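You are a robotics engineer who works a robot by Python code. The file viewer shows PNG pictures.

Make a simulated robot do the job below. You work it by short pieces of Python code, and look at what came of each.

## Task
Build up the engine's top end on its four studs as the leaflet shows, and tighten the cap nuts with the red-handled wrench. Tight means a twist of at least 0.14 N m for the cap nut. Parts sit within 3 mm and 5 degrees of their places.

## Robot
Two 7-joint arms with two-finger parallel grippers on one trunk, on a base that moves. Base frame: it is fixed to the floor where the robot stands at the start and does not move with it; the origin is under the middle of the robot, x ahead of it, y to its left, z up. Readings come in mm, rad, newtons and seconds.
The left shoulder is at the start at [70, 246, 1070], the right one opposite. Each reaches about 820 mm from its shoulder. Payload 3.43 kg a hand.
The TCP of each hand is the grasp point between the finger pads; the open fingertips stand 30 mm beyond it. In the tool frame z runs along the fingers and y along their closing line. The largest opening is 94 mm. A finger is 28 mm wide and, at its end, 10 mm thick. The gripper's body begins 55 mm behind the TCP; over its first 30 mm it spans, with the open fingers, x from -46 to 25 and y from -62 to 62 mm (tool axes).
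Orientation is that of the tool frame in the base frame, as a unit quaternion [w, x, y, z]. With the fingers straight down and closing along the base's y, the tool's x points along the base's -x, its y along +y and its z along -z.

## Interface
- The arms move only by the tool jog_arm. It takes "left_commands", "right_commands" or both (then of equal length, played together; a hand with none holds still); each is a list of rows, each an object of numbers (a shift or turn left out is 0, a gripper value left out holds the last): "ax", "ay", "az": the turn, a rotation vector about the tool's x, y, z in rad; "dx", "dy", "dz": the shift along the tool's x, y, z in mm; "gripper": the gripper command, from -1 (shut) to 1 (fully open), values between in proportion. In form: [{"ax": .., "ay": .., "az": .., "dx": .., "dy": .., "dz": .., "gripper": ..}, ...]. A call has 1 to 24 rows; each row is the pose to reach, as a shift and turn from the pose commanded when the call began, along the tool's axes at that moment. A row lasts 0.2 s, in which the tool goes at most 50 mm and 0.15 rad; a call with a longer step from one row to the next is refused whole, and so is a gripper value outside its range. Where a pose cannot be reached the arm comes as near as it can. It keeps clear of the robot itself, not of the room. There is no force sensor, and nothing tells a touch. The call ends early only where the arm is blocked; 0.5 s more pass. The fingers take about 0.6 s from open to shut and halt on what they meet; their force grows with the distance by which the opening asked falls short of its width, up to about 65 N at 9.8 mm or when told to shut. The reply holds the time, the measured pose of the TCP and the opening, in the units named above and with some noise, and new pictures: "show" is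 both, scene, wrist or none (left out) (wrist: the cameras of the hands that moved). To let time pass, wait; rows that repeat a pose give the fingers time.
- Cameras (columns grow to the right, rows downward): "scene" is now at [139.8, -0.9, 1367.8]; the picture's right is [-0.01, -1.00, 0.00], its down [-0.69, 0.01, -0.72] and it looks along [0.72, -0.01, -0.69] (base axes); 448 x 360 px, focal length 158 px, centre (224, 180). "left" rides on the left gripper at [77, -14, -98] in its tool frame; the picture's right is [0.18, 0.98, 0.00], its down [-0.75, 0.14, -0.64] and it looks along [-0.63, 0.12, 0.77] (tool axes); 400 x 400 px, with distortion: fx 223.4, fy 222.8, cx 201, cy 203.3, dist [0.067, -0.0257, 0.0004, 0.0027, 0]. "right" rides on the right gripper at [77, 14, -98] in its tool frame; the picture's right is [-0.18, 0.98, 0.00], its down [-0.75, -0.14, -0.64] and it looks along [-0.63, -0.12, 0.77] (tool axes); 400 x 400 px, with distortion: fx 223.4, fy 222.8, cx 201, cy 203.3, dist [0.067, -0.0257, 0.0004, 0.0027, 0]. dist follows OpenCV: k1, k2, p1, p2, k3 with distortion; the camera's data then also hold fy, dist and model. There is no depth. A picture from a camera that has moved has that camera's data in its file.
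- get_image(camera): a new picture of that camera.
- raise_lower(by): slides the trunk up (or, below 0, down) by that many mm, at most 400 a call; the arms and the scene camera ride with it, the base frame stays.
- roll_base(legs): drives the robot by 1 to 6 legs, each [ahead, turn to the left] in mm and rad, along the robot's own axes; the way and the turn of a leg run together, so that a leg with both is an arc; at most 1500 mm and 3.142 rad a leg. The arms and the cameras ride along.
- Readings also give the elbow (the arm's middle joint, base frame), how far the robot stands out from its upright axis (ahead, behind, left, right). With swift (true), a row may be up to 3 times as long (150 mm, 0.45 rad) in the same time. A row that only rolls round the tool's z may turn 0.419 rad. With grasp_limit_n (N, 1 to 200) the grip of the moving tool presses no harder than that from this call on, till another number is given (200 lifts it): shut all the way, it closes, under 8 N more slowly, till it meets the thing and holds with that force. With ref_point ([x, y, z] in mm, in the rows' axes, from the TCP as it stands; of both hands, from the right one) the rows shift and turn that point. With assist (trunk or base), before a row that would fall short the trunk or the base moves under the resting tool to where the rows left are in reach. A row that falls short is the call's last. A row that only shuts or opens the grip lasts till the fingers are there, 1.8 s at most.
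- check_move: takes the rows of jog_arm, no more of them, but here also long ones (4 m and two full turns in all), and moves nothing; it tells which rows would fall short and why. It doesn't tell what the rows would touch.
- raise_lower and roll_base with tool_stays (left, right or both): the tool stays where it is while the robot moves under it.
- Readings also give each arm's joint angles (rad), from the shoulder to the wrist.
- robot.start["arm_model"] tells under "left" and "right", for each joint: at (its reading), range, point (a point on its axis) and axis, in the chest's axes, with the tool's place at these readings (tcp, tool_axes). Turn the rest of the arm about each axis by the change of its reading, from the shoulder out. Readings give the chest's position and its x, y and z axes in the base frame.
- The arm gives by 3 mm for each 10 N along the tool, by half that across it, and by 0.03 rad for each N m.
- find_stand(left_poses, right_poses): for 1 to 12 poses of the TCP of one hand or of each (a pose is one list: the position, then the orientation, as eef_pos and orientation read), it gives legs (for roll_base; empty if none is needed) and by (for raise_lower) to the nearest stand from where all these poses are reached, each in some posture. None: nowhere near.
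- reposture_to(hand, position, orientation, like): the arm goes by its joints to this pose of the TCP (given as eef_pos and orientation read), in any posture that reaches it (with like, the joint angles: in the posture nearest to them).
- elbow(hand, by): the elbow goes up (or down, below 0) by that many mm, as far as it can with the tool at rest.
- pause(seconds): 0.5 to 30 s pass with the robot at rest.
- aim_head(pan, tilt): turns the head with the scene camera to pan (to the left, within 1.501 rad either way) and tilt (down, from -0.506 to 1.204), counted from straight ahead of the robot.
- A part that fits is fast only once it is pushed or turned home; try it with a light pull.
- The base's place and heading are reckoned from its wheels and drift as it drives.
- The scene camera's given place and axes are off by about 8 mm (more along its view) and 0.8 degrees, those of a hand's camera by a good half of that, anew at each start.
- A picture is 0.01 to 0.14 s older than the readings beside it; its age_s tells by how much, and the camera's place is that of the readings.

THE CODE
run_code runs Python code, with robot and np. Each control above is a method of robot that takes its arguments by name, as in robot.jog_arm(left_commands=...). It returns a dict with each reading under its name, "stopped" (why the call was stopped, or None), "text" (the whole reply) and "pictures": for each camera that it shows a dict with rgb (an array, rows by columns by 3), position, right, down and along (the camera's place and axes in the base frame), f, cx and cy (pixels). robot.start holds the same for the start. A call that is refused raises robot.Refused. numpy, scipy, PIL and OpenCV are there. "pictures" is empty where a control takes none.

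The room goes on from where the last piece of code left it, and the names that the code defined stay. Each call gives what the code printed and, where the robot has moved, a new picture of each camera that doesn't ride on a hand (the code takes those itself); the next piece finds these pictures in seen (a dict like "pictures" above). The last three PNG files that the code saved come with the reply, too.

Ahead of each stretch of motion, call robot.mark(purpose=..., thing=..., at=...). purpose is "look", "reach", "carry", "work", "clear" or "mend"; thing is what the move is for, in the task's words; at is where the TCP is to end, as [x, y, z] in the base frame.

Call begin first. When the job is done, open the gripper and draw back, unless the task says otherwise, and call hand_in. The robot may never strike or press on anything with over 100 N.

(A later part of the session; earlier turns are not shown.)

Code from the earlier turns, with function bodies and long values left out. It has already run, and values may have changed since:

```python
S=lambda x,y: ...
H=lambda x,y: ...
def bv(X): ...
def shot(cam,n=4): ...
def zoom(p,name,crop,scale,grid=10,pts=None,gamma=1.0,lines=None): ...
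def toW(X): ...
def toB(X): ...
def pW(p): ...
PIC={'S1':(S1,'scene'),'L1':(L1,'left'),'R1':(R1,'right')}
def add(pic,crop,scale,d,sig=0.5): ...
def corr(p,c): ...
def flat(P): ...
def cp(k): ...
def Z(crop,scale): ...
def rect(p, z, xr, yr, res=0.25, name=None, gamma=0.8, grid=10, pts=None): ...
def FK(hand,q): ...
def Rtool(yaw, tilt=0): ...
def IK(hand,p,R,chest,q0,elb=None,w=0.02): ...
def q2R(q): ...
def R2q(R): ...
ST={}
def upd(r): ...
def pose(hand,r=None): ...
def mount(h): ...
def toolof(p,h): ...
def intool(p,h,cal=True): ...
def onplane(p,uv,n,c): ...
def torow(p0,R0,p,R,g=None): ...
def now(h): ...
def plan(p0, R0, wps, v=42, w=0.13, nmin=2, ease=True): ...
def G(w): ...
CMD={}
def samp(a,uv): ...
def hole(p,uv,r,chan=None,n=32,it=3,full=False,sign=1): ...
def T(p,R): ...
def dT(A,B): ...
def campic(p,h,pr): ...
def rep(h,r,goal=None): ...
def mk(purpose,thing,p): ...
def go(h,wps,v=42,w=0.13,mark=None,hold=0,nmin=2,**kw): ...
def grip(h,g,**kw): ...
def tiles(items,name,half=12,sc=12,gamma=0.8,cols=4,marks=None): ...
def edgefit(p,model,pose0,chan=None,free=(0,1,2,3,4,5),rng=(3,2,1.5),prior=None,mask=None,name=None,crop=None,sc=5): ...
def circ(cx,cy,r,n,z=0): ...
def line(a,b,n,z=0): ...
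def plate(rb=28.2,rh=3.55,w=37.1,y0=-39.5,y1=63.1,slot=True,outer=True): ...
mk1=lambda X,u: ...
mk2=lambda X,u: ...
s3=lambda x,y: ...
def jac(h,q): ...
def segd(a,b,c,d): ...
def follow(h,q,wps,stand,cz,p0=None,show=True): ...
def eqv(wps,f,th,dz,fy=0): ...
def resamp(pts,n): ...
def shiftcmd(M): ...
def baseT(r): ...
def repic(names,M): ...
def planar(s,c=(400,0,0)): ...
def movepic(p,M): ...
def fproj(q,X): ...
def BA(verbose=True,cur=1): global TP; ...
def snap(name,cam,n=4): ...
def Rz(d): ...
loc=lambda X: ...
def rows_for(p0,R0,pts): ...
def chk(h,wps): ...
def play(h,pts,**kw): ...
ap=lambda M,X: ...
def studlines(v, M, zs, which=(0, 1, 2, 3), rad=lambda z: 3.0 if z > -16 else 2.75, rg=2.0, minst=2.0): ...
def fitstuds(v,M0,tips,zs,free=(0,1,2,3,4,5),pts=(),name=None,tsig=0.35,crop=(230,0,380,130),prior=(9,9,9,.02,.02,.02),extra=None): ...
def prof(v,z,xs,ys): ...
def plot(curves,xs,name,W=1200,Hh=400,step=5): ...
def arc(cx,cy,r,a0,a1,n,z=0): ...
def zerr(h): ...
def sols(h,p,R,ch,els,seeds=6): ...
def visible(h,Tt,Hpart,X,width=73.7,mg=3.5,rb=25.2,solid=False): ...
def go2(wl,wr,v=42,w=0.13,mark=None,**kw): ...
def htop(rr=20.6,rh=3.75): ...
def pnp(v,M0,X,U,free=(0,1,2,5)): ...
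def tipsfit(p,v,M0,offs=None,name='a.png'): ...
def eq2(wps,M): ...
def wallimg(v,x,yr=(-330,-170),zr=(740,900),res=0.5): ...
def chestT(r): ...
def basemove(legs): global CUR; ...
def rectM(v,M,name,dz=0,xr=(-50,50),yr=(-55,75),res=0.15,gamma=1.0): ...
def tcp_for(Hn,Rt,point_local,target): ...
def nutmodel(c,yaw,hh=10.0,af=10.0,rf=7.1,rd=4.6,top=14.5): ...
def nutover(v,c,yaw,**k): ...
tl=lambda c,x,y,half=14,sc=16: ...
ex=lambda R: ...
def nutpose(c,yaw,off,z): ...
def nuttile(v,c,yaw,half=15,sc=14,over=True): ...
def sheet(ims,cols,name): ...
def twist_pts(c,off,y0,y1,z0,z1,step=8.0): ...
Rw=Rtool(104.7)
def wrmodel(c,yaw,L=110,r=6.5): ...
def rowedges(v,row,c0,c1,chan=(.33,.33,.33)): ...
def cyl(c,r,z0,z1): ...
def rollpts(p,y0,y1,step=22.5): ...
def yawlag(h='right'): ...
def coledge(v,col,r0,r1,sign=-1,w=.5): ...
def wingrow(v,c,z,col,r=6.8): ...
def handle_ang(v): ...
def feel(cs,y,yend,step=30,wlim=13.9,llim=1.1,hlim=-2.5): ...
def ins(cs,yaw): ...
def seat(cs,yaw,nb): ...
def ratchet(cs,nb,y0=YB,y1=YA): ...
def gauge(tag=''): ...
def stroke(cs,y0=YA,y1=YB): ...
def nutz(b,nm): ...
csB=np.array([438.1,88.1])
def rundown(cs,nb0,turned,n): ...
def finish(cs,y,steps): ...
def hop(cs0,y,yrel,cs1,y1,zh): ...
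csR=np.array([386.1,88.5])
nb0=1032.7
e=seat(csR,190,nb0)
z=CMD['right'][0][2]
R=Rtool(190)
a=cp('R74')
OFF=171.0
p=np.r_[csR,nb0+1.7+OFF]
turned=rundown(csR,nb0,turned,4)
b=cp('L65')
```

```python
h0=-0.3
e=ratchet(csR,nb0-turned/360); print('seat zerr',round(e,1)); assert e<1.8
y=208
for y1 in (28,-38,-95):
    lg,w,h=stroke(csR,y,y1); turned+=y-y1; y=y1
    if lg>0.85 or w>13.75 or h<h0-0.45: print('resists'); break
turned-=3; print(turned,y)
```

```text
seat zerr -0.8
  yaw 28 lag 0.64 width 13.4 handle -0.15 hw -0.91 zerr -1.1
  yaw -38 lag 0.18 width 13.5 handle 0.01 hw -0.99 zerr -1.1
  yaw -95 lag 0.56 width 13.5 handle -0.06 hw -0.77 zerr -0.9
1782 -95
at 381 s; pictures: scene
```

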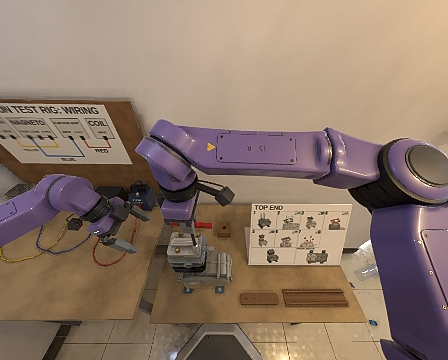

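```python
def finish(cs,y,steps):
    for s in steps:
        lg,w,h=stroke(cs,y,y-s); y-=s
        if w>14.1: return y,True
    return y,False
e=ratchet(csR,1028.0); print('seat zerr',round(e,1)); assert e<1.8
gauge('seated')
y,hit=finish(csR,208,[60,30,22,22,22,22,22]); print(y,hit)
```

```text
seat zerr -0.2
  seated lag 0.19 width 13.4 handle 0.01 hw -0.77 zerr -0.2
  yaw 148 lag 0.28 width 13.5 handle -0.44 hw -0.67 zerr -0.2
  yaw 118 lag 0.4 width 13.5 handle -0.69 hw -0.67 zerr -0.9
  yaw 96 lag 0.59 width 13.6 handle -1.21 hw -0.64 zerr -0.9
  yaw 74 lag 0.7 width 13.6 handle -1.1 hw -0.72 zerr -0.8
  yaw 52 lag 0.75 width 13.7 handle -2.14 hw -0.6 zerr -0.2
  yaw 30 lag 0.94 width 13.7 handle -1.97 hw -0.74 zerr -0.9
  yaw 8 lag 1.1 width 13.9 handle -2.89 hw -0.76 zerr -1.2
8 False
at 393 s; pictures: scene
```

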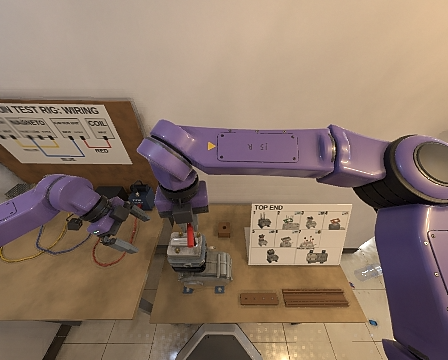

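```python
csL=np.array([438.4,146.0]); PH={'FL':87.5,'BR':120.7,'FR':13.3}
hop(csR,8,13,csL,210,1224.)
snap('R75','right',4); snap('L66','left',8); a=cp('R75'); b=cp('L66'); gauge('hover')
zoom(b,'b.png',(140,180,210,250),13,gamma=0.8,lines=[fproj(b,x) for x in cyl((436.8,145.2),7.7,1224-171.5,1100)])
zoom(a,'a.png',(180,82,215,125),20,gamma=0.7,lines=[fproj(a,x) for x in cyl(csL,7.7,1224-170.5,1093)+cyl(csL,6.8,1034,1035.5)])
print([ (n,nutz(b,n)) for n in ('FL','BR','FR','BL')])
```

```text
right cmd [ 386.1   88.5 1226. ] width 13.3 q [2.122, 0.145, 1.574, 1.67, 1.489, 1.951, 0.658] elbow [ 342. -244. 1390.] chest z 1238.3 stopped None
   eef-cmd [-2.08 -0.62 -1.4  -0.14  0.08  0.18] cam-cmd [-3.07  0.27 -1.47 -0.11  0.09  0.14]
right cmd [ 438.1   146.52 1224.  ] width 13.3 q [2.142, -0.101, 1.466, 1.272, 1.529, 1.951, -2.964] elbow [ 339. -169. 1389.] chest z 1238.3 stopped None
   eef-cmd [-1.13 -0.58 -1.6  -0.18  0.42  0.07] cam-cmd [-0.48  0.67 -1.38 -0.25  0.36  0.03]
  hover lag 0.05 width 13.3 handle -0.2 hw -0.83 zerr -1.5
[('FL', 1028.1), ('BR', 1027.1), ('FR', 1027.3), ('BL', 1032.7)]
at 401 s; pictures: scene, b.png, a.png
```

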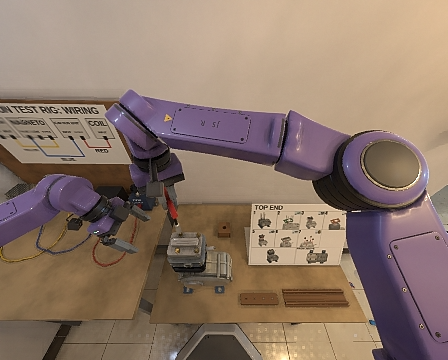

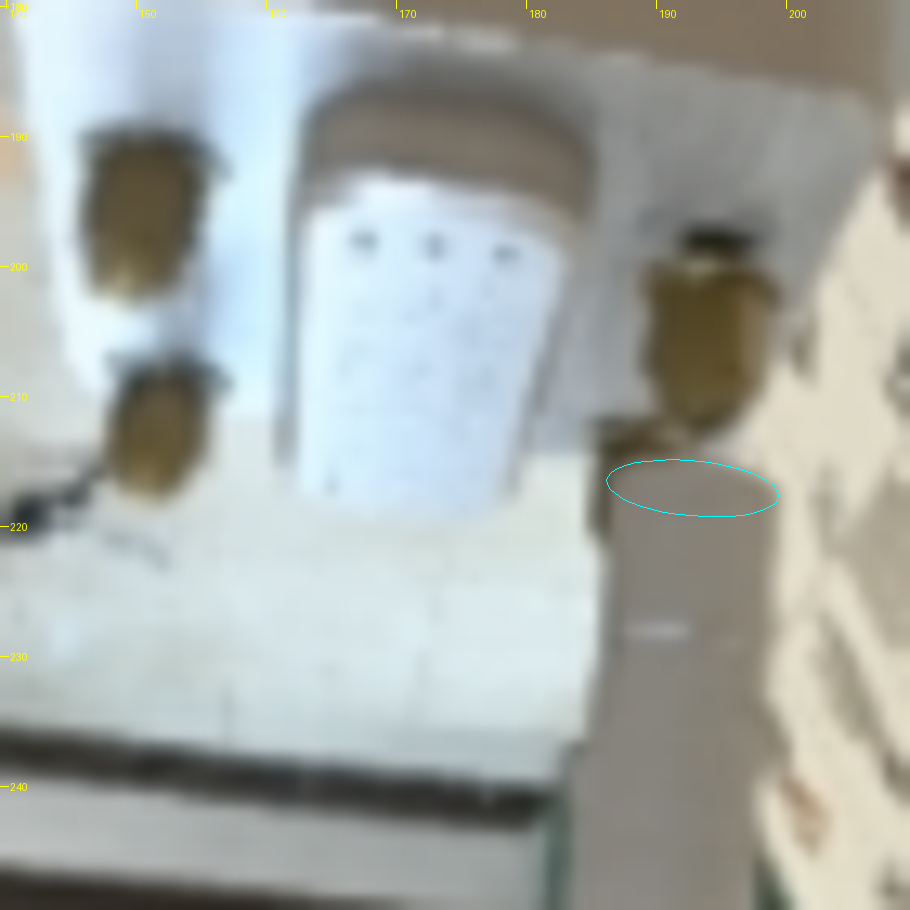

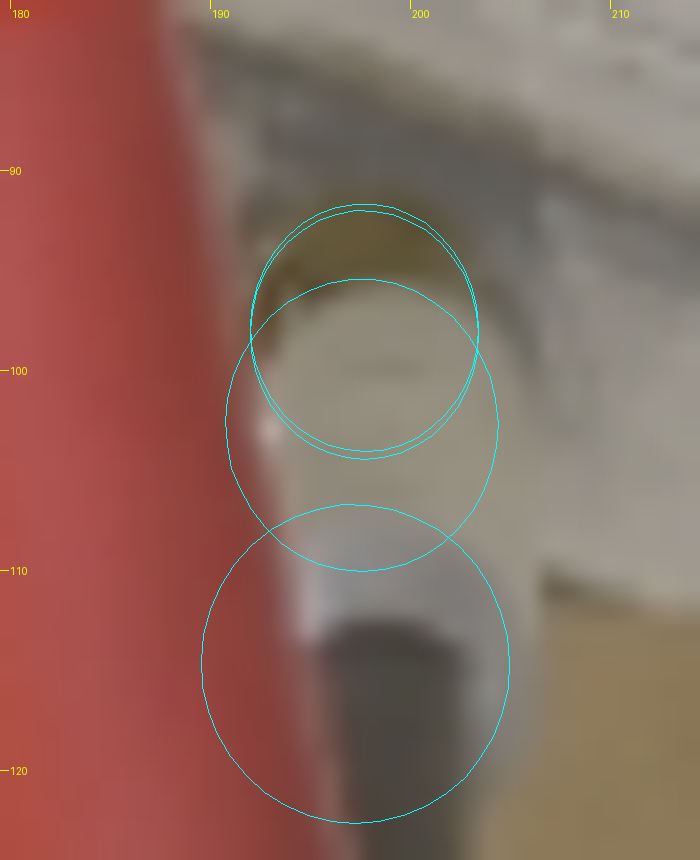

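```python
csL=np.array([437.8,145.6]); ECC=np.array([-0.3,1.3,0.]); OFF=171.7
ci=ins(csL,210); print(ci)
mk('work','cap nut',np.r_[ci,1218.5])
play('right',[(np.r_[ci,1222.5],Rtool(210)),(np.r_[ci,1220.5],Rtool(210)),(np.r_[ci,1218.5],Rtool(210))])
snap('R76','right',4); snap('L67','left',8); a=cp('R76'); b=cp('L67')
zoom(b,'b.png',(175,190,210,230),20,gamma=0.8,lines=[fproj(b,x) for x in cyl((436.8,145.2),7.7,1218.5-171.7,1100)])
zoom(a,'a.png',(180,82,215,125),20,gamma=0.7,lines=[fproj(a,x) for x in cyl(csL,7.7,1218.5-170.7,1088)+cyl(csL,6.8,1034,1035.5)])
```

```text
[438.19 144.32]
right cmd [ 438.19  144.32 1218.5 ] width 13.3 q [2.133, -0.089, 1.466, 1.295, 1.525, 1.937, -2.946] elbow [ 341. -176. 1388.] chest z 1238.3 stopped None
   eef-cmd [-0.82 -1.07 -0.2  -0.18  0.42 -0.04] cam-cmd [-1.7  -0.73 -1.38 -0.33  0.41  0.05]
at 402 s; pictures: scene, b.png, a.png
```

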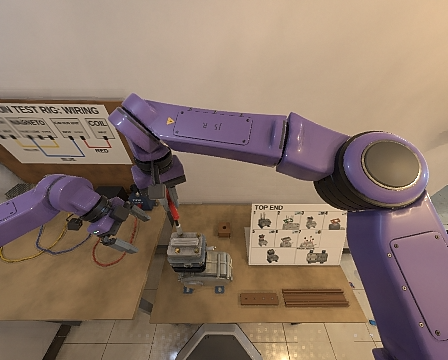

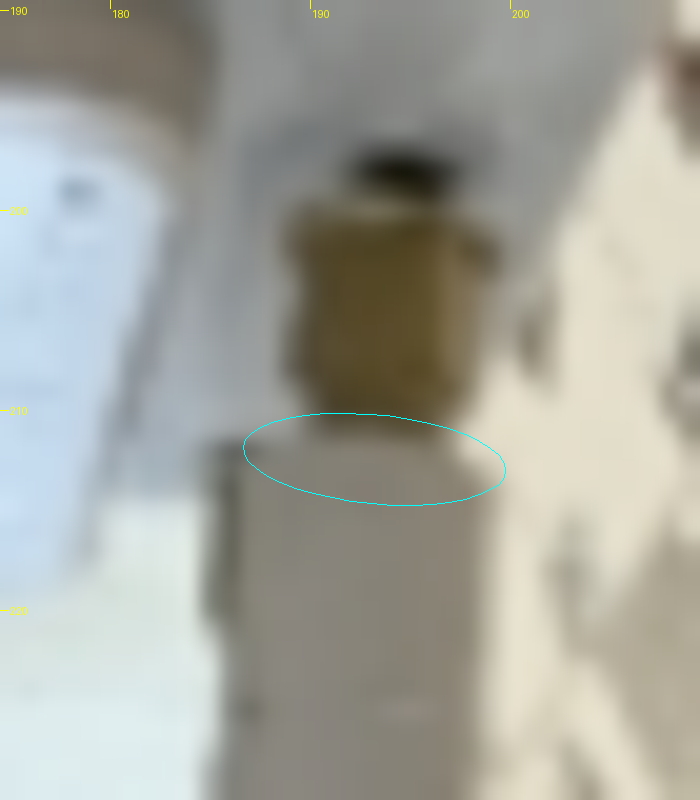

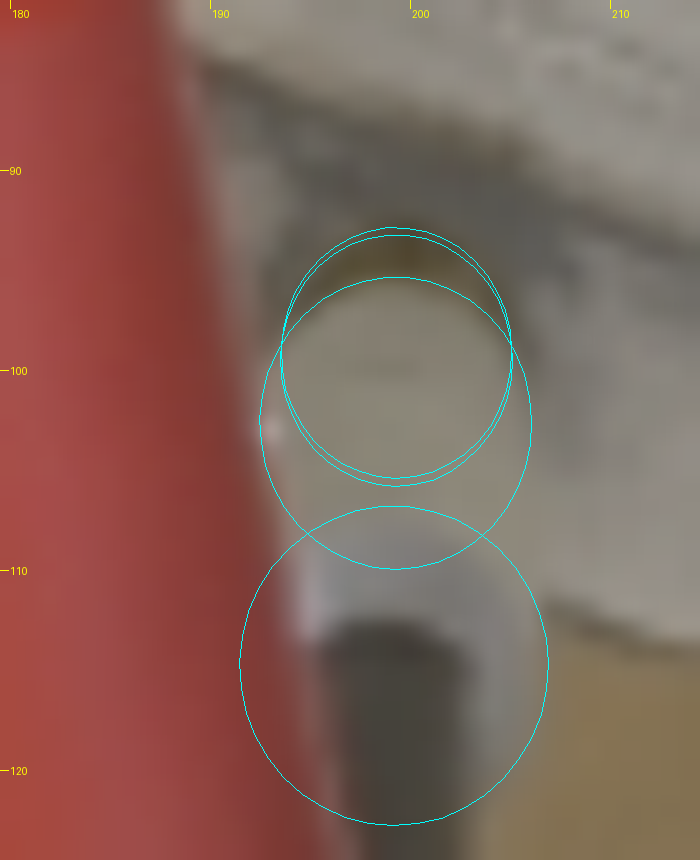

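```python
csL=np.array([437.85,146.05]); OFF=171.0; nb0=1032.7; ci=ins(csL,210); R=Rtool(210)
zd=nb0+1.2+OFF
mk('work','cap nut',np.r_[ci,zd])
play('right',[(np.r_[ci,z],R) for z in (1217,1215,1213,1211,1208.5,zd+1.2,zd)])
gauge('seated')
snap('L68','left',8); b=cp('L68')
zoom(b,'b.png',(175,190,210,230),20,gamma=0.8,lines=[fproj(b,x) for x in cyl((436.8,145.2),7.7,zd-OFF,1100)])
```

```text
right cmd [ 438.24  144.77 1204.9 ] width 13.3 q [2.108, -0.087, 1.461, 1.318, 1.517, 1.908, -2.916] elbow [ 345. -175. 1380.] chest z 1238.3 stopped None
   eef-cmd [-1.74  0.21 -0.9  -0.24  0.27 -0.04] cam-cmd [-2.01 -0.38 -1.95 -0.28  0.4  -0.13]
  seated lag -0.08 width 13.3 handle -0.13 hw -0.69 zerr -1.4
at 403 s; pictures: scene, b.png
```

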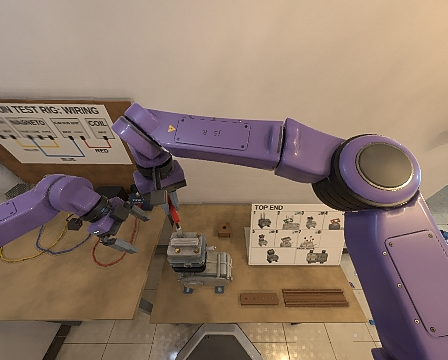

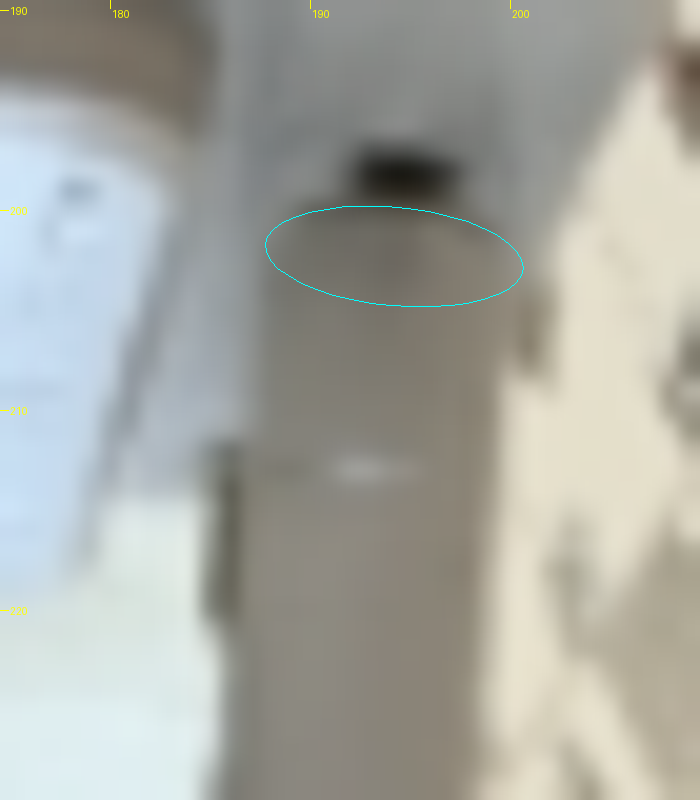

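```python
zp=zd-1.0
mk('work','cap nut',np.r_[csL,zp])
ys=[206,198,190,182,174,166,158,150]
pts=[(np.r_[ins(csL,y) if i<5 else csL+(ins(csL,y)-csL)*(7-i)/3,zp],Rtool(y)) for i,y in enumerate(ys)]
pts+=rollpts(np.r_[csL,zp],150,-100)
play('right',pts); gauge('yaw -100'); turned=307
snap('L69','left',8); b=cp('L69'); print(nutz(b,'BL'))
tiles([(cp('L68'),(194,200)),(b,(194,200))],'a.png',half=12,sc=18,cols=2,gamma=0.8)
```

```text
right cmd [ 437.85  146.05 1203.9 ] width 13.3 q [1.998, -0.086, 1.573, 1.319, 1.319, 2.023, 2.478] elbow [ 359. -177. 1358.] chest z 1239.0 stopped None
   eef-cmd [-1.63 -0.41 -0.7  -0.42  0.23  0.15] cam-cmd [-0.62 -0.08  0.01 -0.39  0.19  0.13]
  yaw -100 lag 0.14 width 13.3 handle -0.25 hw -0.81 zerr -0.3
1031.7
at 408 s; pictures: scene, a.png
```

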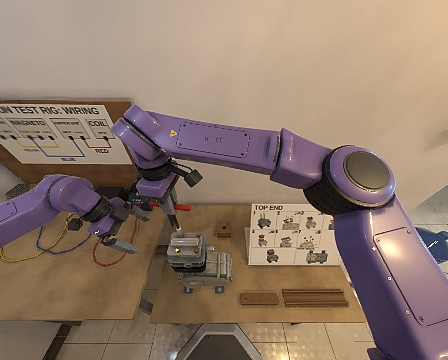

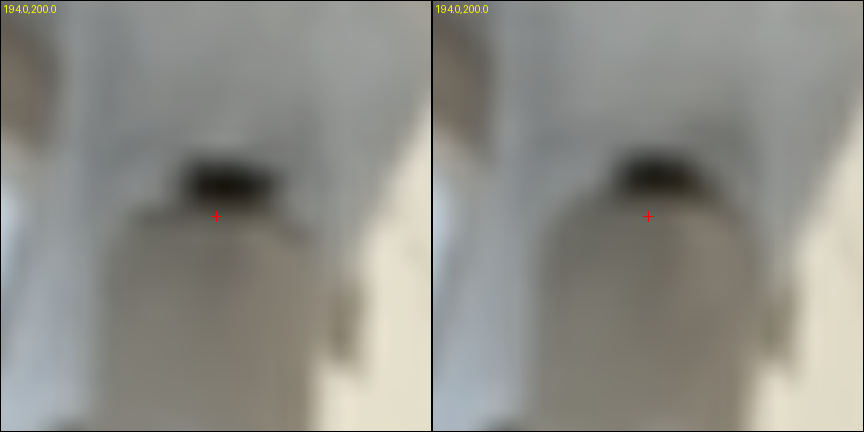

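```python
OFF=171.5
def rundown(cs,nb0,turned,n,ya=208,yb=-95):
    for i in range(n):
        e=ratchet(cs,nb0-turned/360,yb,ya); print('seat zerr',round(e,1))
        assert e<1.8
        lg,w,h=stroke(cs,ya,yb); turned+=300
        if lg>0.85 or w>13.65: print('resists'); break
    return turned
turned=rundown(csL,nb0,turned,4,203,-100); print(turned)
snap('L70','left',8); b=cp('L70'); print(nutz(b,'BL'))
tiles([(cp('L69'),(194,200)),(b,(194,200))],'a.png',half=12,sc=18,cols=2,gamma=0.8)
```

```text
seat zerr -1.6
  yaw -100 lag 0.36 width 13.3 handle -0.18 hw -0.84 zerr -1.4
seat zerr -1.9
  yaw -100 lag 0.46 width 13.4 handle -0.13 hw -0.83 zerr -0.7
seat zerr -1.2
  yaw -100 lag 0.4 width 13.4 handle -0.07 hw -0.89 zerr -1.2
seat zerr -1.6
  yaw -100 lag 0.22 width 13.3 handle -0.14 hw -0.85 zerr -1.4
1507
1028.4
at 440 s; pictures: scene, a.png
```

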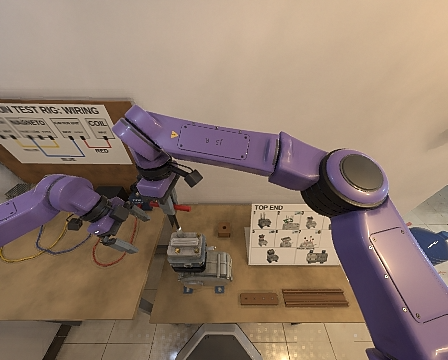

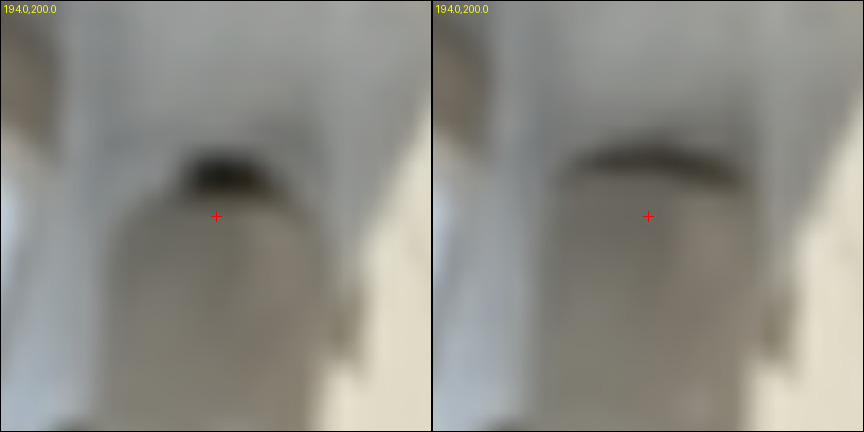

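```python
h0=-0.13
e=ratchet(csL,nb0-turned/360,-100,203); print('seat zerr',round(e,1)); assert e<1.8
y=203
for y1 in (-20,-100):
    lg,w,h=stroke(csL,y,y1); turned+=y-y1; y=y1
    if lg>0.85 or w>13.65 or h<h0-0.4: print('resists'); break
turned-=3; print(turned,y)
```

```text
seat zerr -0.3
  yaw -20 lag 0.32 width 13.4 handle -0.01 hw -1.35 zerr -1.5
  yaw -100 lag 0.36 width 13.3 handle -0.11 hw -0.9 zerr -2.5
1807 -100
at 449 s; pictures: scene
```

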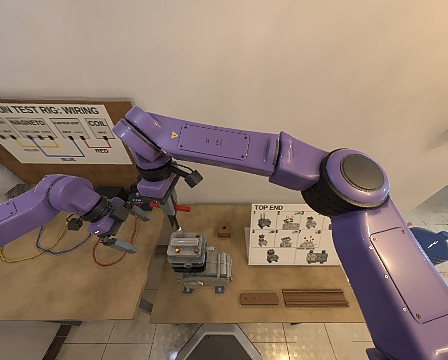

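```python
def finish(cs,y,steps):
    for s in steps:
        lg,w,h=stroke(cs,y,y-s); y-=s
        if w>13.85: return y,True
    return y,False
e=ratchet(csL,1027.7,-100,203); print('seat zerr',round(e,1)); assert e<1.8
gauge('seated')
y,hit=finish(csL,203,[70,35,28,24,24,24,24,24]); print(y,hit)
```

```text
seat zerr -0.5
  seated lag -0.06 width 13.3 handle 0.16 hw -0.77 zerr -0.5
  yaw 133 lag 0.41 width 13.4 handle -0.48 hw -0.72 zerr -1.6
  yaw 98 lag 0.66 width 13.4 handle -0.69 hw -0.92 zerr -1.8
  yaw 70 lag 0.92 width 13.4 handle -0.84 hw -1.0 zerr -1.9
  yaw 46 lag 0.84 width 13.4 handle -1.13 hw -0.88 zerr -1.2
  yaw 22 lag 1.08 width 13.5 handle -1.5 hw -0.83 zerr -0.5
  yaw -2 lag 0.88 width 13.9 handle -2.5 hw -0.86 zerr -0.3
-2 True
at 461 s; pictures: scene
```

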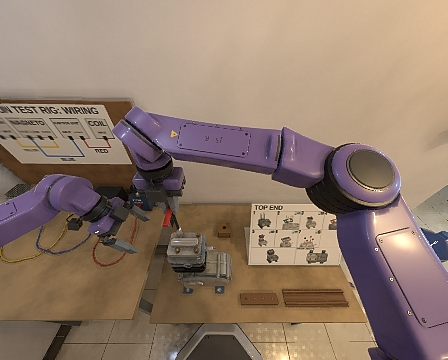

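```python
PH['BL']=3.0; csF=np.array([386.2,146.4]); ECC=np.array([-0.2,0.5,0.])
hop(csL,-2,3,csF,27.5,1220.)
snap('R77','right',4); snap('L71','left',8); a=cp('R77'); b=cp('L71'); gauge('hover')
zoom(b,'b.png',(135,180,205,250),13,gamma=0.8,lines=[fproj(b,x) for x in cyl((385.0,145.5),7.7,1220-172,1100)])
zoom(a,'a.png',(180,82,215,125),20,gamma=0.7,lines=[fproj(a,x) for x in cyl(csF,7.7,1220-171,1089)+cyl(csF,6.8,1029,1030.5)])
print([ (n,nutz(b,n)) for n in ('FL','BR','FR','BL')])
```

```text
right cmd [ 437.85  146.05 1222.  ] width 13.2 q [2.061, -0.093, 1.553, 1.286, 1.388, 2.021, 0.658] elbow [ 344. -174. 1373.] chest z 1238.1 stopped None
   eef-cmd [-3.57  1.45 -1.5  -0.02  0.11  0.19] cam-cmd [-2.54  1.05 -1.14 -0.11  0.13  0.08]
right cmd [ 386.15  146.94 1220.  ] width 13.2 q [2.075, -0.054, 1.606, 1.47, 1.419, 1.99, 0.398] elbow [ 349. -184. 1377.] chest z 1238.1 stopped None
   eef-cmd [-1.3  -1.1   1.3  -0.12  0.32  0.14] cam-cmd [-1.58 -1.34 -1.2  -0.06  0.21  0.16]
  hover lag 0.15 width 13.2 handle -0.1 hw -0.88 zerr 0.0
[('FL', 1028.0), ('BR', 1027.1), ('FR', 1026.9), ('BL', 1027.0)]
at 464 s; pictures: scene, b.png, a.png
```

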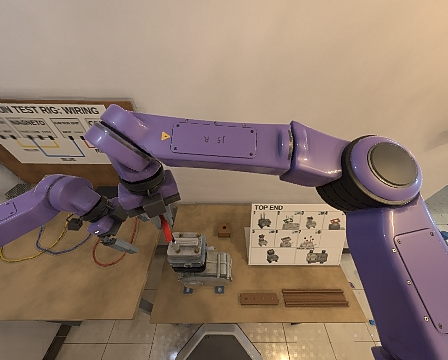

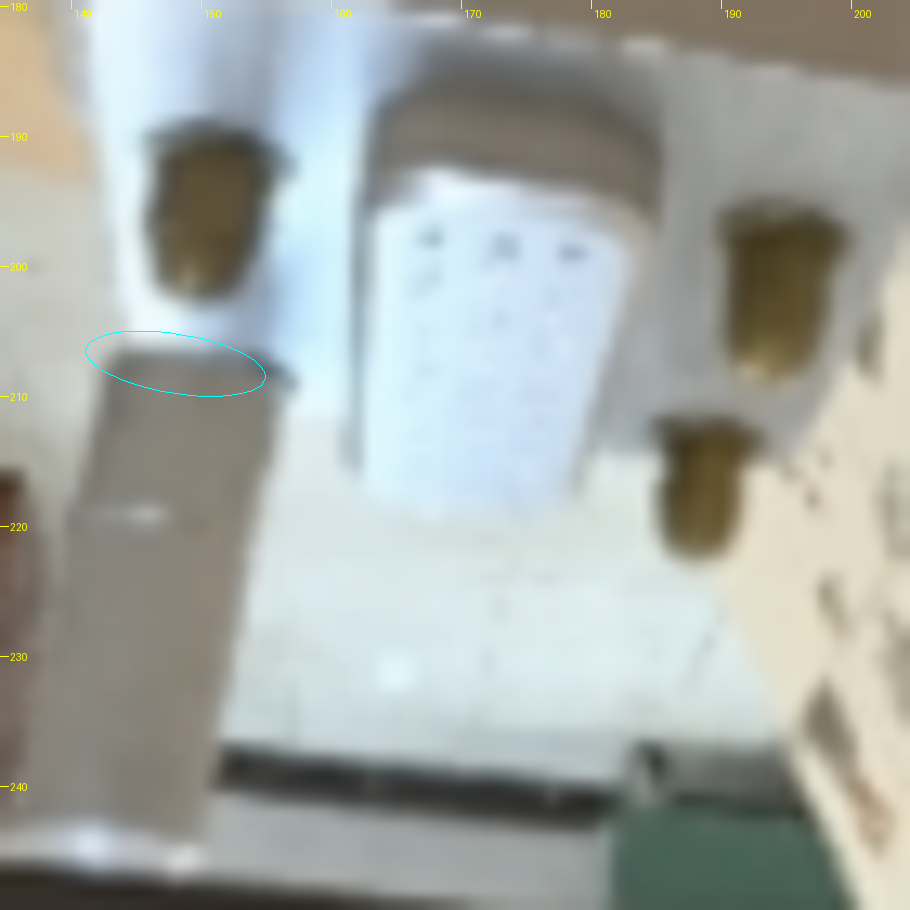

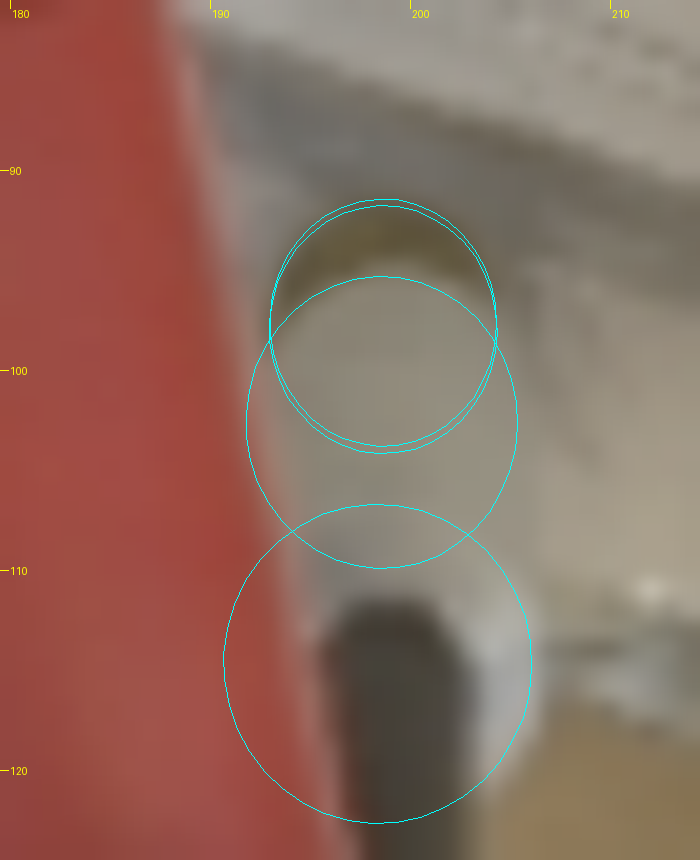

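```python
ECC=np.array([0.4,1.3,0.]); OFF=171.3
e=seat(csF,27.5,1027.8); print('seat zerr',e); assert e<1.8
gauge('seated')
y,hit=finish(csF,27.5,[10,12,20,20,20]); print(y,hit)
```

```text
right cmd [ 386.2  146.4 1200.8] width 13.2 q [2.037, -0.044, 1.595, 1.508, 1.405, 1.95, 0.438] elbow [ 354. -188. 1368.] chest z 1238.1 stopped None
   eef-cmd [-2.1  -1.28  1.   -0.02  0.36  0.03] cam-cmd [-1.01 -1.74 -0.17  0.15  0.22  0.02]
seat zerr 0.414979390221788
  seated lag 0.02 width 13.2 handle 0.05 hw -0.9 zerr 0.4
  yaw 17 lag 1.5 width 16.2 handle -11.28 hw -0.07 zerr 0.6
17.5 True
at 466 s; pictures: scene
```

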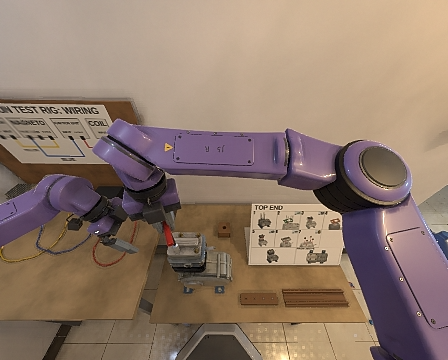

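```python
z=CMD['right'][0][2]; R=Rtool(27.0)
mk('clear','cap nut',np.r_[csF,1228.])
play('right',[(np.r_[csF,z],R),(np.r_[csF,z+1],R),(np.r_[csF,z+9],R),(np.r_[csF,1228.],R)])
gauge('free')
phb=np.array([601.5,-3.4,992.])
go('right',[(np.array([425,120,1244.]),Rtool(38)),(np.array([515,58,1240.]),Rtool(62)),(np.array([590,4,1150.]),Rtool(92)),(phb+[0,0,40],Rtool(104)),(phb,Rw)],v=36,w=0.12,mark=('carry','red-handled wrench'))
snap('R78','right',4); snap('L72','left',8); a=cp('R78'); b=cp('L72'); gauge('hover')
hb=np.array([601.8,-3.3])
zoom(a,'a.png',(175,70,225,125),17,gamma=0.7,lines=[fproj(a,x) for x in cyl(phb,7.7,992-172,860)+cyl(hb,9.5,789,789)])
zoom(b,'b.png',(240,120,290,180),14,gamma=0.7,lines=[fproj(b,x) for x in cyl(phb,7.7,992-172,860)+cyl(hb,9.5,789,789)])
zoom(b,'c.png',(135,180,205,230),13,gamma=0.8)
```

```text
right cmd [ 386.2  146.4 1228. ] width 13.3 q [2.093, -0.061, 1.607, 1.449, 1.424, 2.011, 0.384] elbow [ 345. -184. 1381.] chest z 1238.1 stopped None
   eef-cmd [-2.48  0.17 -0.1  -0.44  0.2   0.07] cam-cmd [-0.94 -0.94 -1.58 -0.35  0.22  0.1 ]
  free lag 0.08 width 13.3 handle -0.19 hw -0.85 zerr -0.8
right cmd [601.5  -3.4 992. ] width 13.3 q [1.669, 0.157, 1.237, 1.154, 1.325, 1.587, -1.356] elbow [ 386. -249. 1258.] chest z 1238.1 stopped None
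   eef-cmd [-2.77 -0.92 -1.1  -0.34  0.33  0.03] cam-cmd [-1.64 -1.14 -0.64 -0.21  0.27  0.1 ]
  hover lag 0.06 width 13.3 handle -0.31 hw -1.21 zerr -0.9
at 471 s; pictures: scene, a.png, b.png, c.png
```

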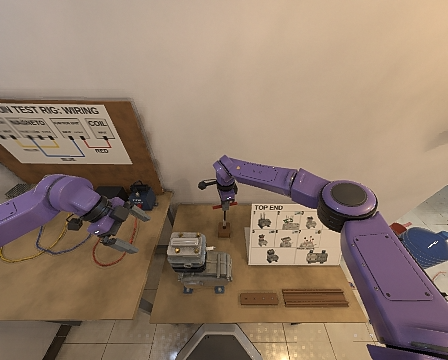

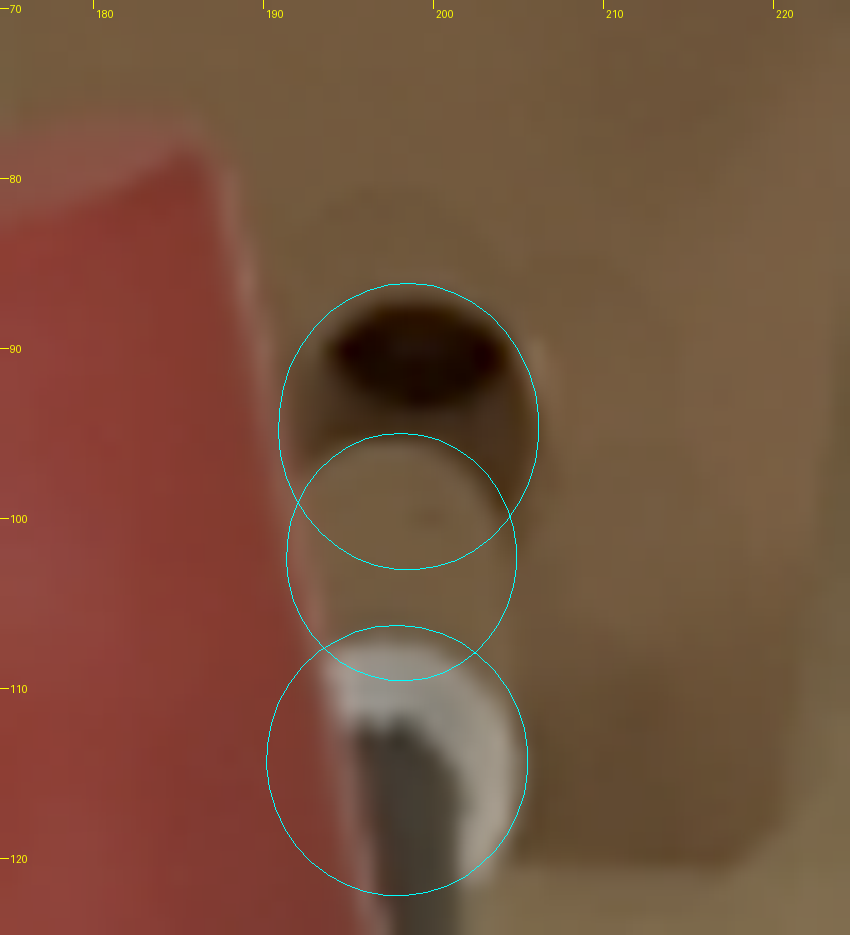

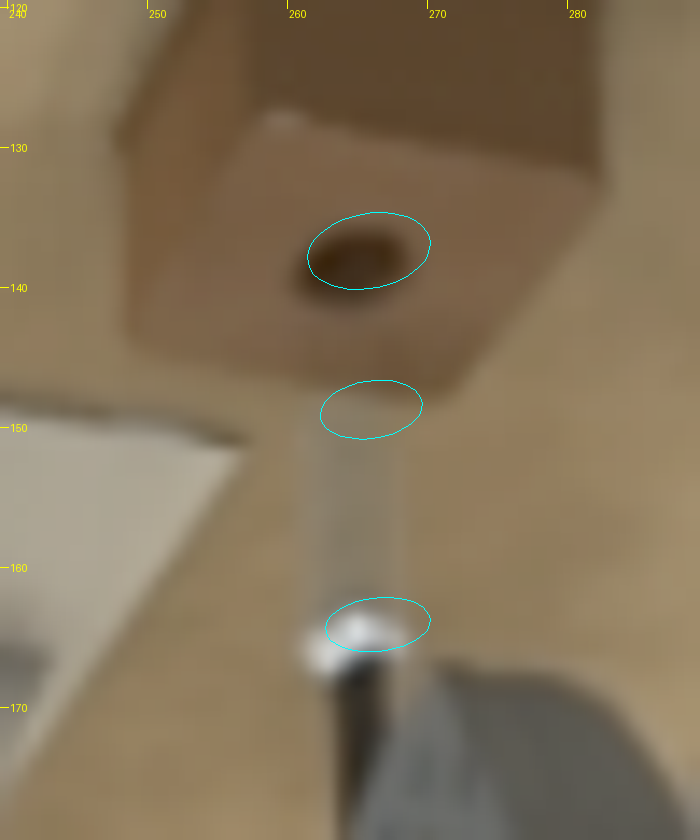

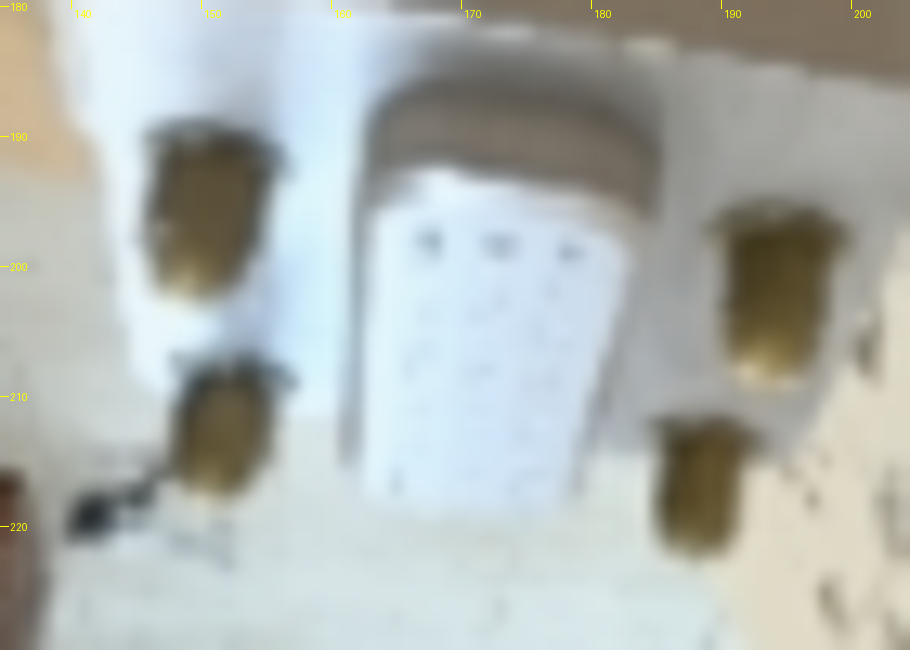

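```python
cb=np.array([602.5,-2.6])
mk('carry','red-handled wrench',np.r_[cb,920.5])
play('right',[(np.r_[cb,z],Rw) for z in (985,974,967,963,959,954)])
gauge('entered')
assert zerr('right')<1.5
play('right',[(np.r_[cb,z],Rw) for z in (947,936,927,922.5,920.5)])
gauge('down')
snap('R79','right',4); a=cp('R79')
tiles([(cp('R62'),(198,110)),(a,(198,110))],'a.png',half=40,sc=6,cols=2,gamma=0.7)
```

```text
right cmd [602.5  -2.6 954. ] width 13.3 q [1.595, 0.134, 1.222, 1.107, 1.311, 1.524, -1.344] elbow [ 385. -243. 1234.] chest z 1238.1 stopped None
   eef-cmd [-1.1   0.33 -2.   -0.28  0.43  0.03] cam-cmd [-2.37  0.85 -1.7  -0.18  0.39 -0.  ]
  entered lag 0.02 width 13.3 handle -0.28 hw -1.18 zerr -1.8
right cmd [602.5  -2.6 920.5] width 13.3 q [1.532, 0.112, 1.208, 1.063, 1.297, 1.471, -1.332] elbow [ 384. -237. 1217.] chest z 1238.1 stopped None
   eef-cmd [-2.88  0.38 -1.   -0.34  0.33  0.03] cam-cmd [-1.79 -1.16 -1.83 -0.22  0.37  0.02]
  down lag 0.02 width 13.3 handle -0.16 hw -1.21 zerr -1.4
at 474 s; pictures: scene, a.png
```

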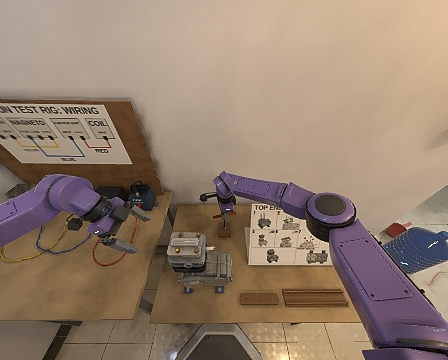

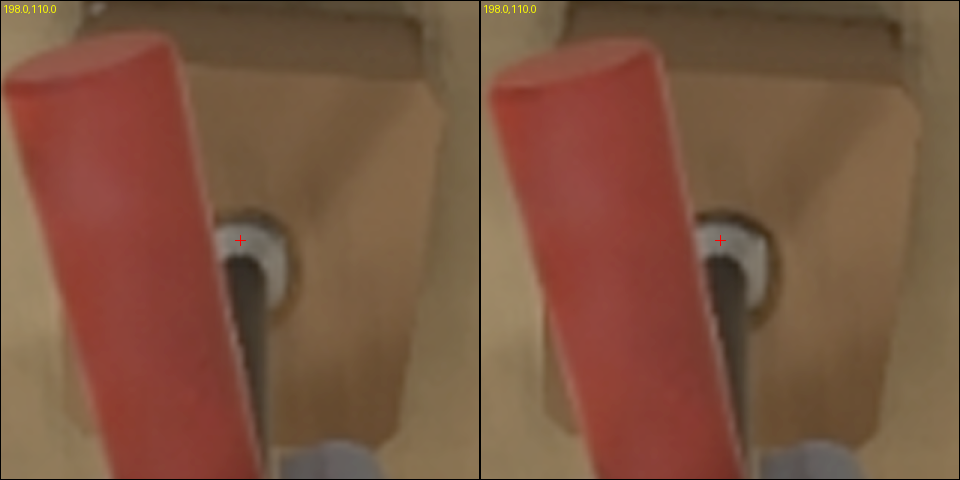

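```python
mk('clear','red-handled wrench',np.r_[cb,985.])
play('right',[(np.r_[cb,920.0],Rw,G(34)),(np.r_[cb,920.0],Rw),(np.r_[cb,920.0],Rw),(np.r_[cb,930.],Rw),(np.r_[cb,955.],Rw),(np.r_[cb,985.],Rw)],grasp_limit_n=200)
snap('R80','right',4); snap('L73','left',6)
pl,Rl=CMD['left']
pr=np.array([500,-70,1160.])
go2([(np.array([405,320,1150.]),Rl)],[(np.array([590,-10,1080.]),Rtool(100),1.0),(pr,Rtool(90))],36,0.12,mark=('clear','red-handled wrench',pr))
snap('R81','right',4); snap('L74','left',6); snap('S5','scene',6)
print(ST['left_width'],ST['right_width'])
zoom(cp('R80'),'a.png',(130,30,270,220),5,gamma=0.7)
zoom(cp('L74'),'b.png',(120,90,300,230),6,gamma=0.8)
zoom(PIC['S5'][0],'c.png',(140,180,380,330),5,gamma=0.8)
```

```text
right cmd [602.5  -2.6 985. ] width 34.3 q [1.655, 0.152, 1.23, 1.143, 1.325, 1.569, -1.354] elbow [ 386. -249. 1255.] chest z 1238.1 stopped None
   eef-cmd [-2.05 -1.16 -2.6  -0.3   0.17  0.03] cam-cmd [-1.96 -0.85 -2.9  -0.24  0.32  0.05]
left cmd [ 405.  320. 1150.] width 94.0 q [2.241, 1.658, 1.173, 2.176, 1.492, 1.883, 1.576] elbow [ 113.  555. 1233.] chest z 1238.1 stopped None
   eef-cmd [-2.58  0.53  0.   -0.05 -0.02  0.08] cam-cmd [-2.89 -0.58 -0.02 -0.12 -0.03  0.15]
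right cmd [ 500.  -70. 1160.] width 93.7 q [2.056, 0.553, 1.325, 1.747, 1.393, 1.848, -1.038] elbow [ 329. -361. 1355.] chest z 1238.1 stopped None
   eef-cmd [-1.59 -0.23 -2.1  -0.09  0.07  0.19] cam-cmd [-1.17  0.62 -0.67 -0.14  0.17  0.16]
94.0 93.7
at 479 s; pictures: scene, a.png, b.png, c.png
```

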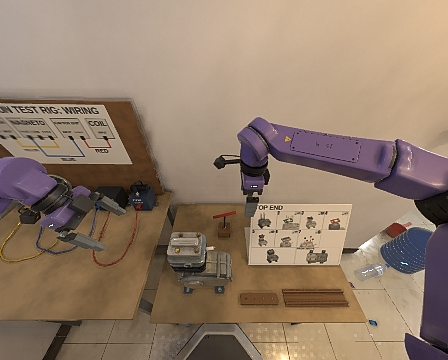

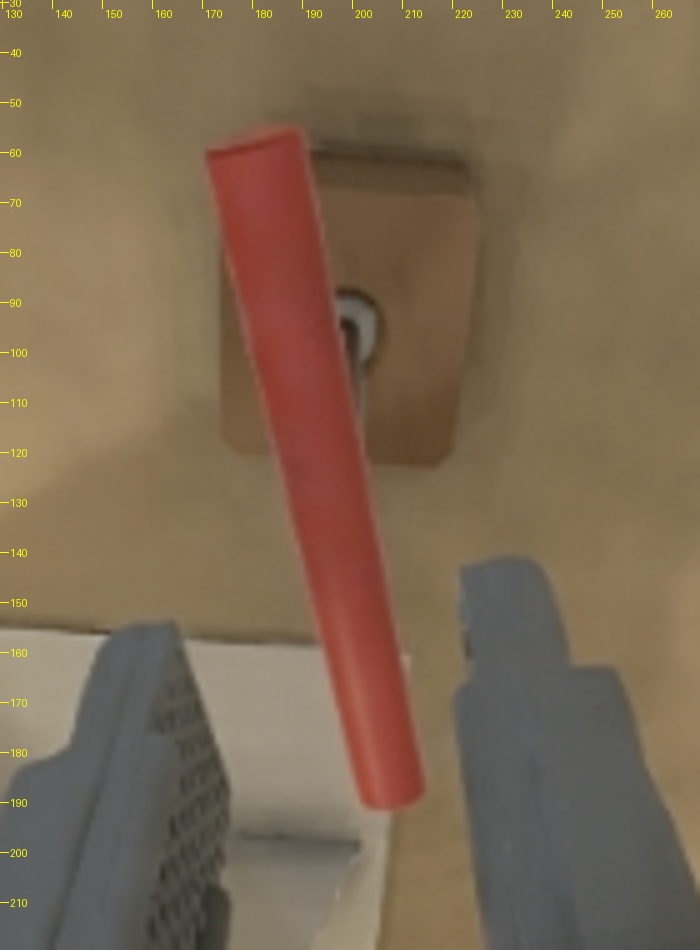

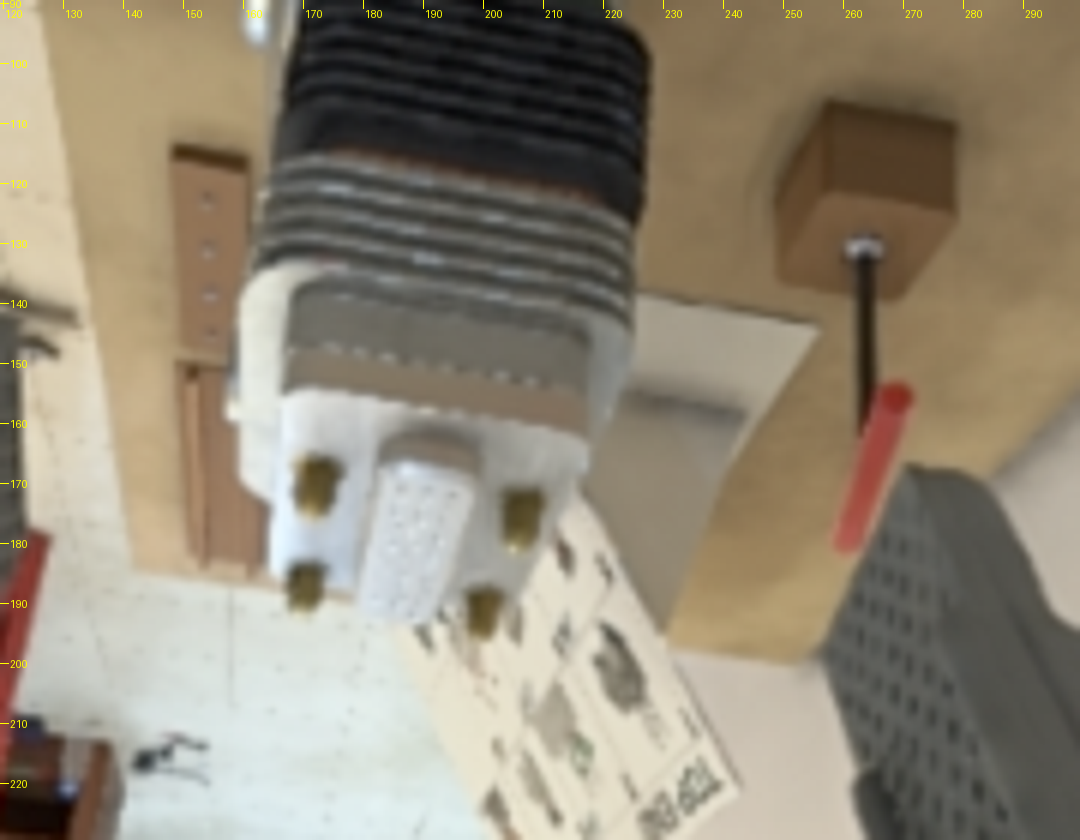

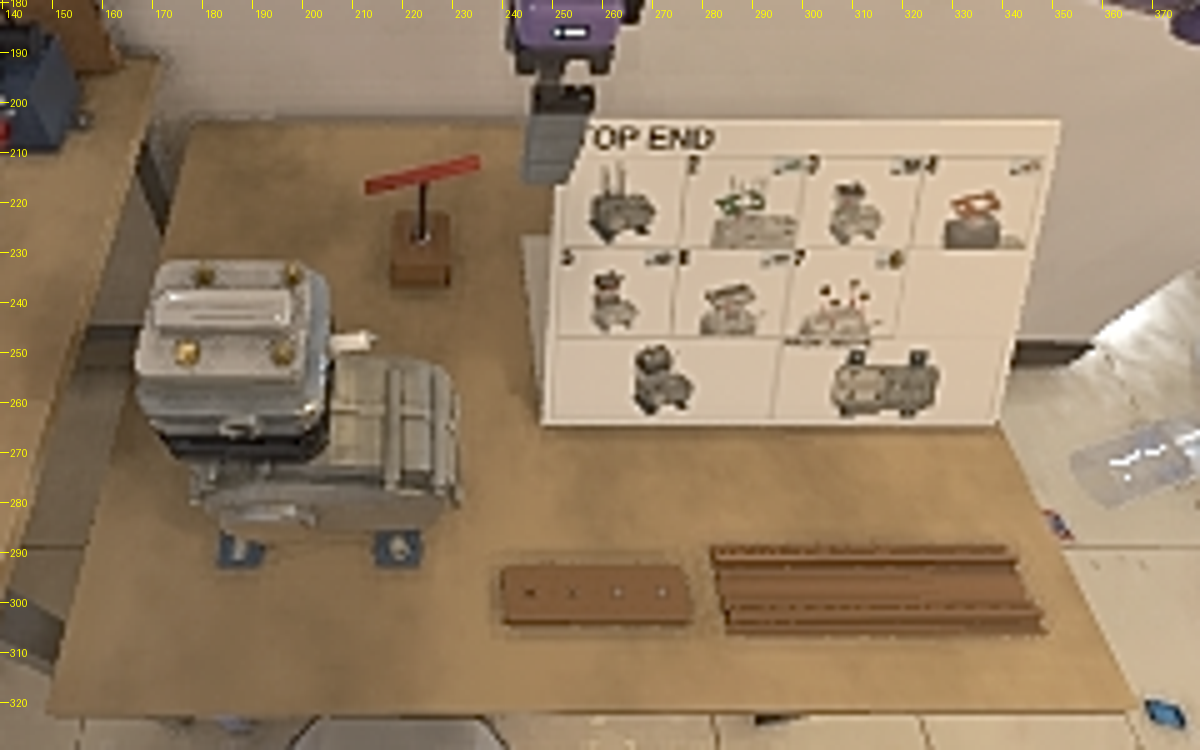

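Request:
hand_in()

```text
Handed in.
```

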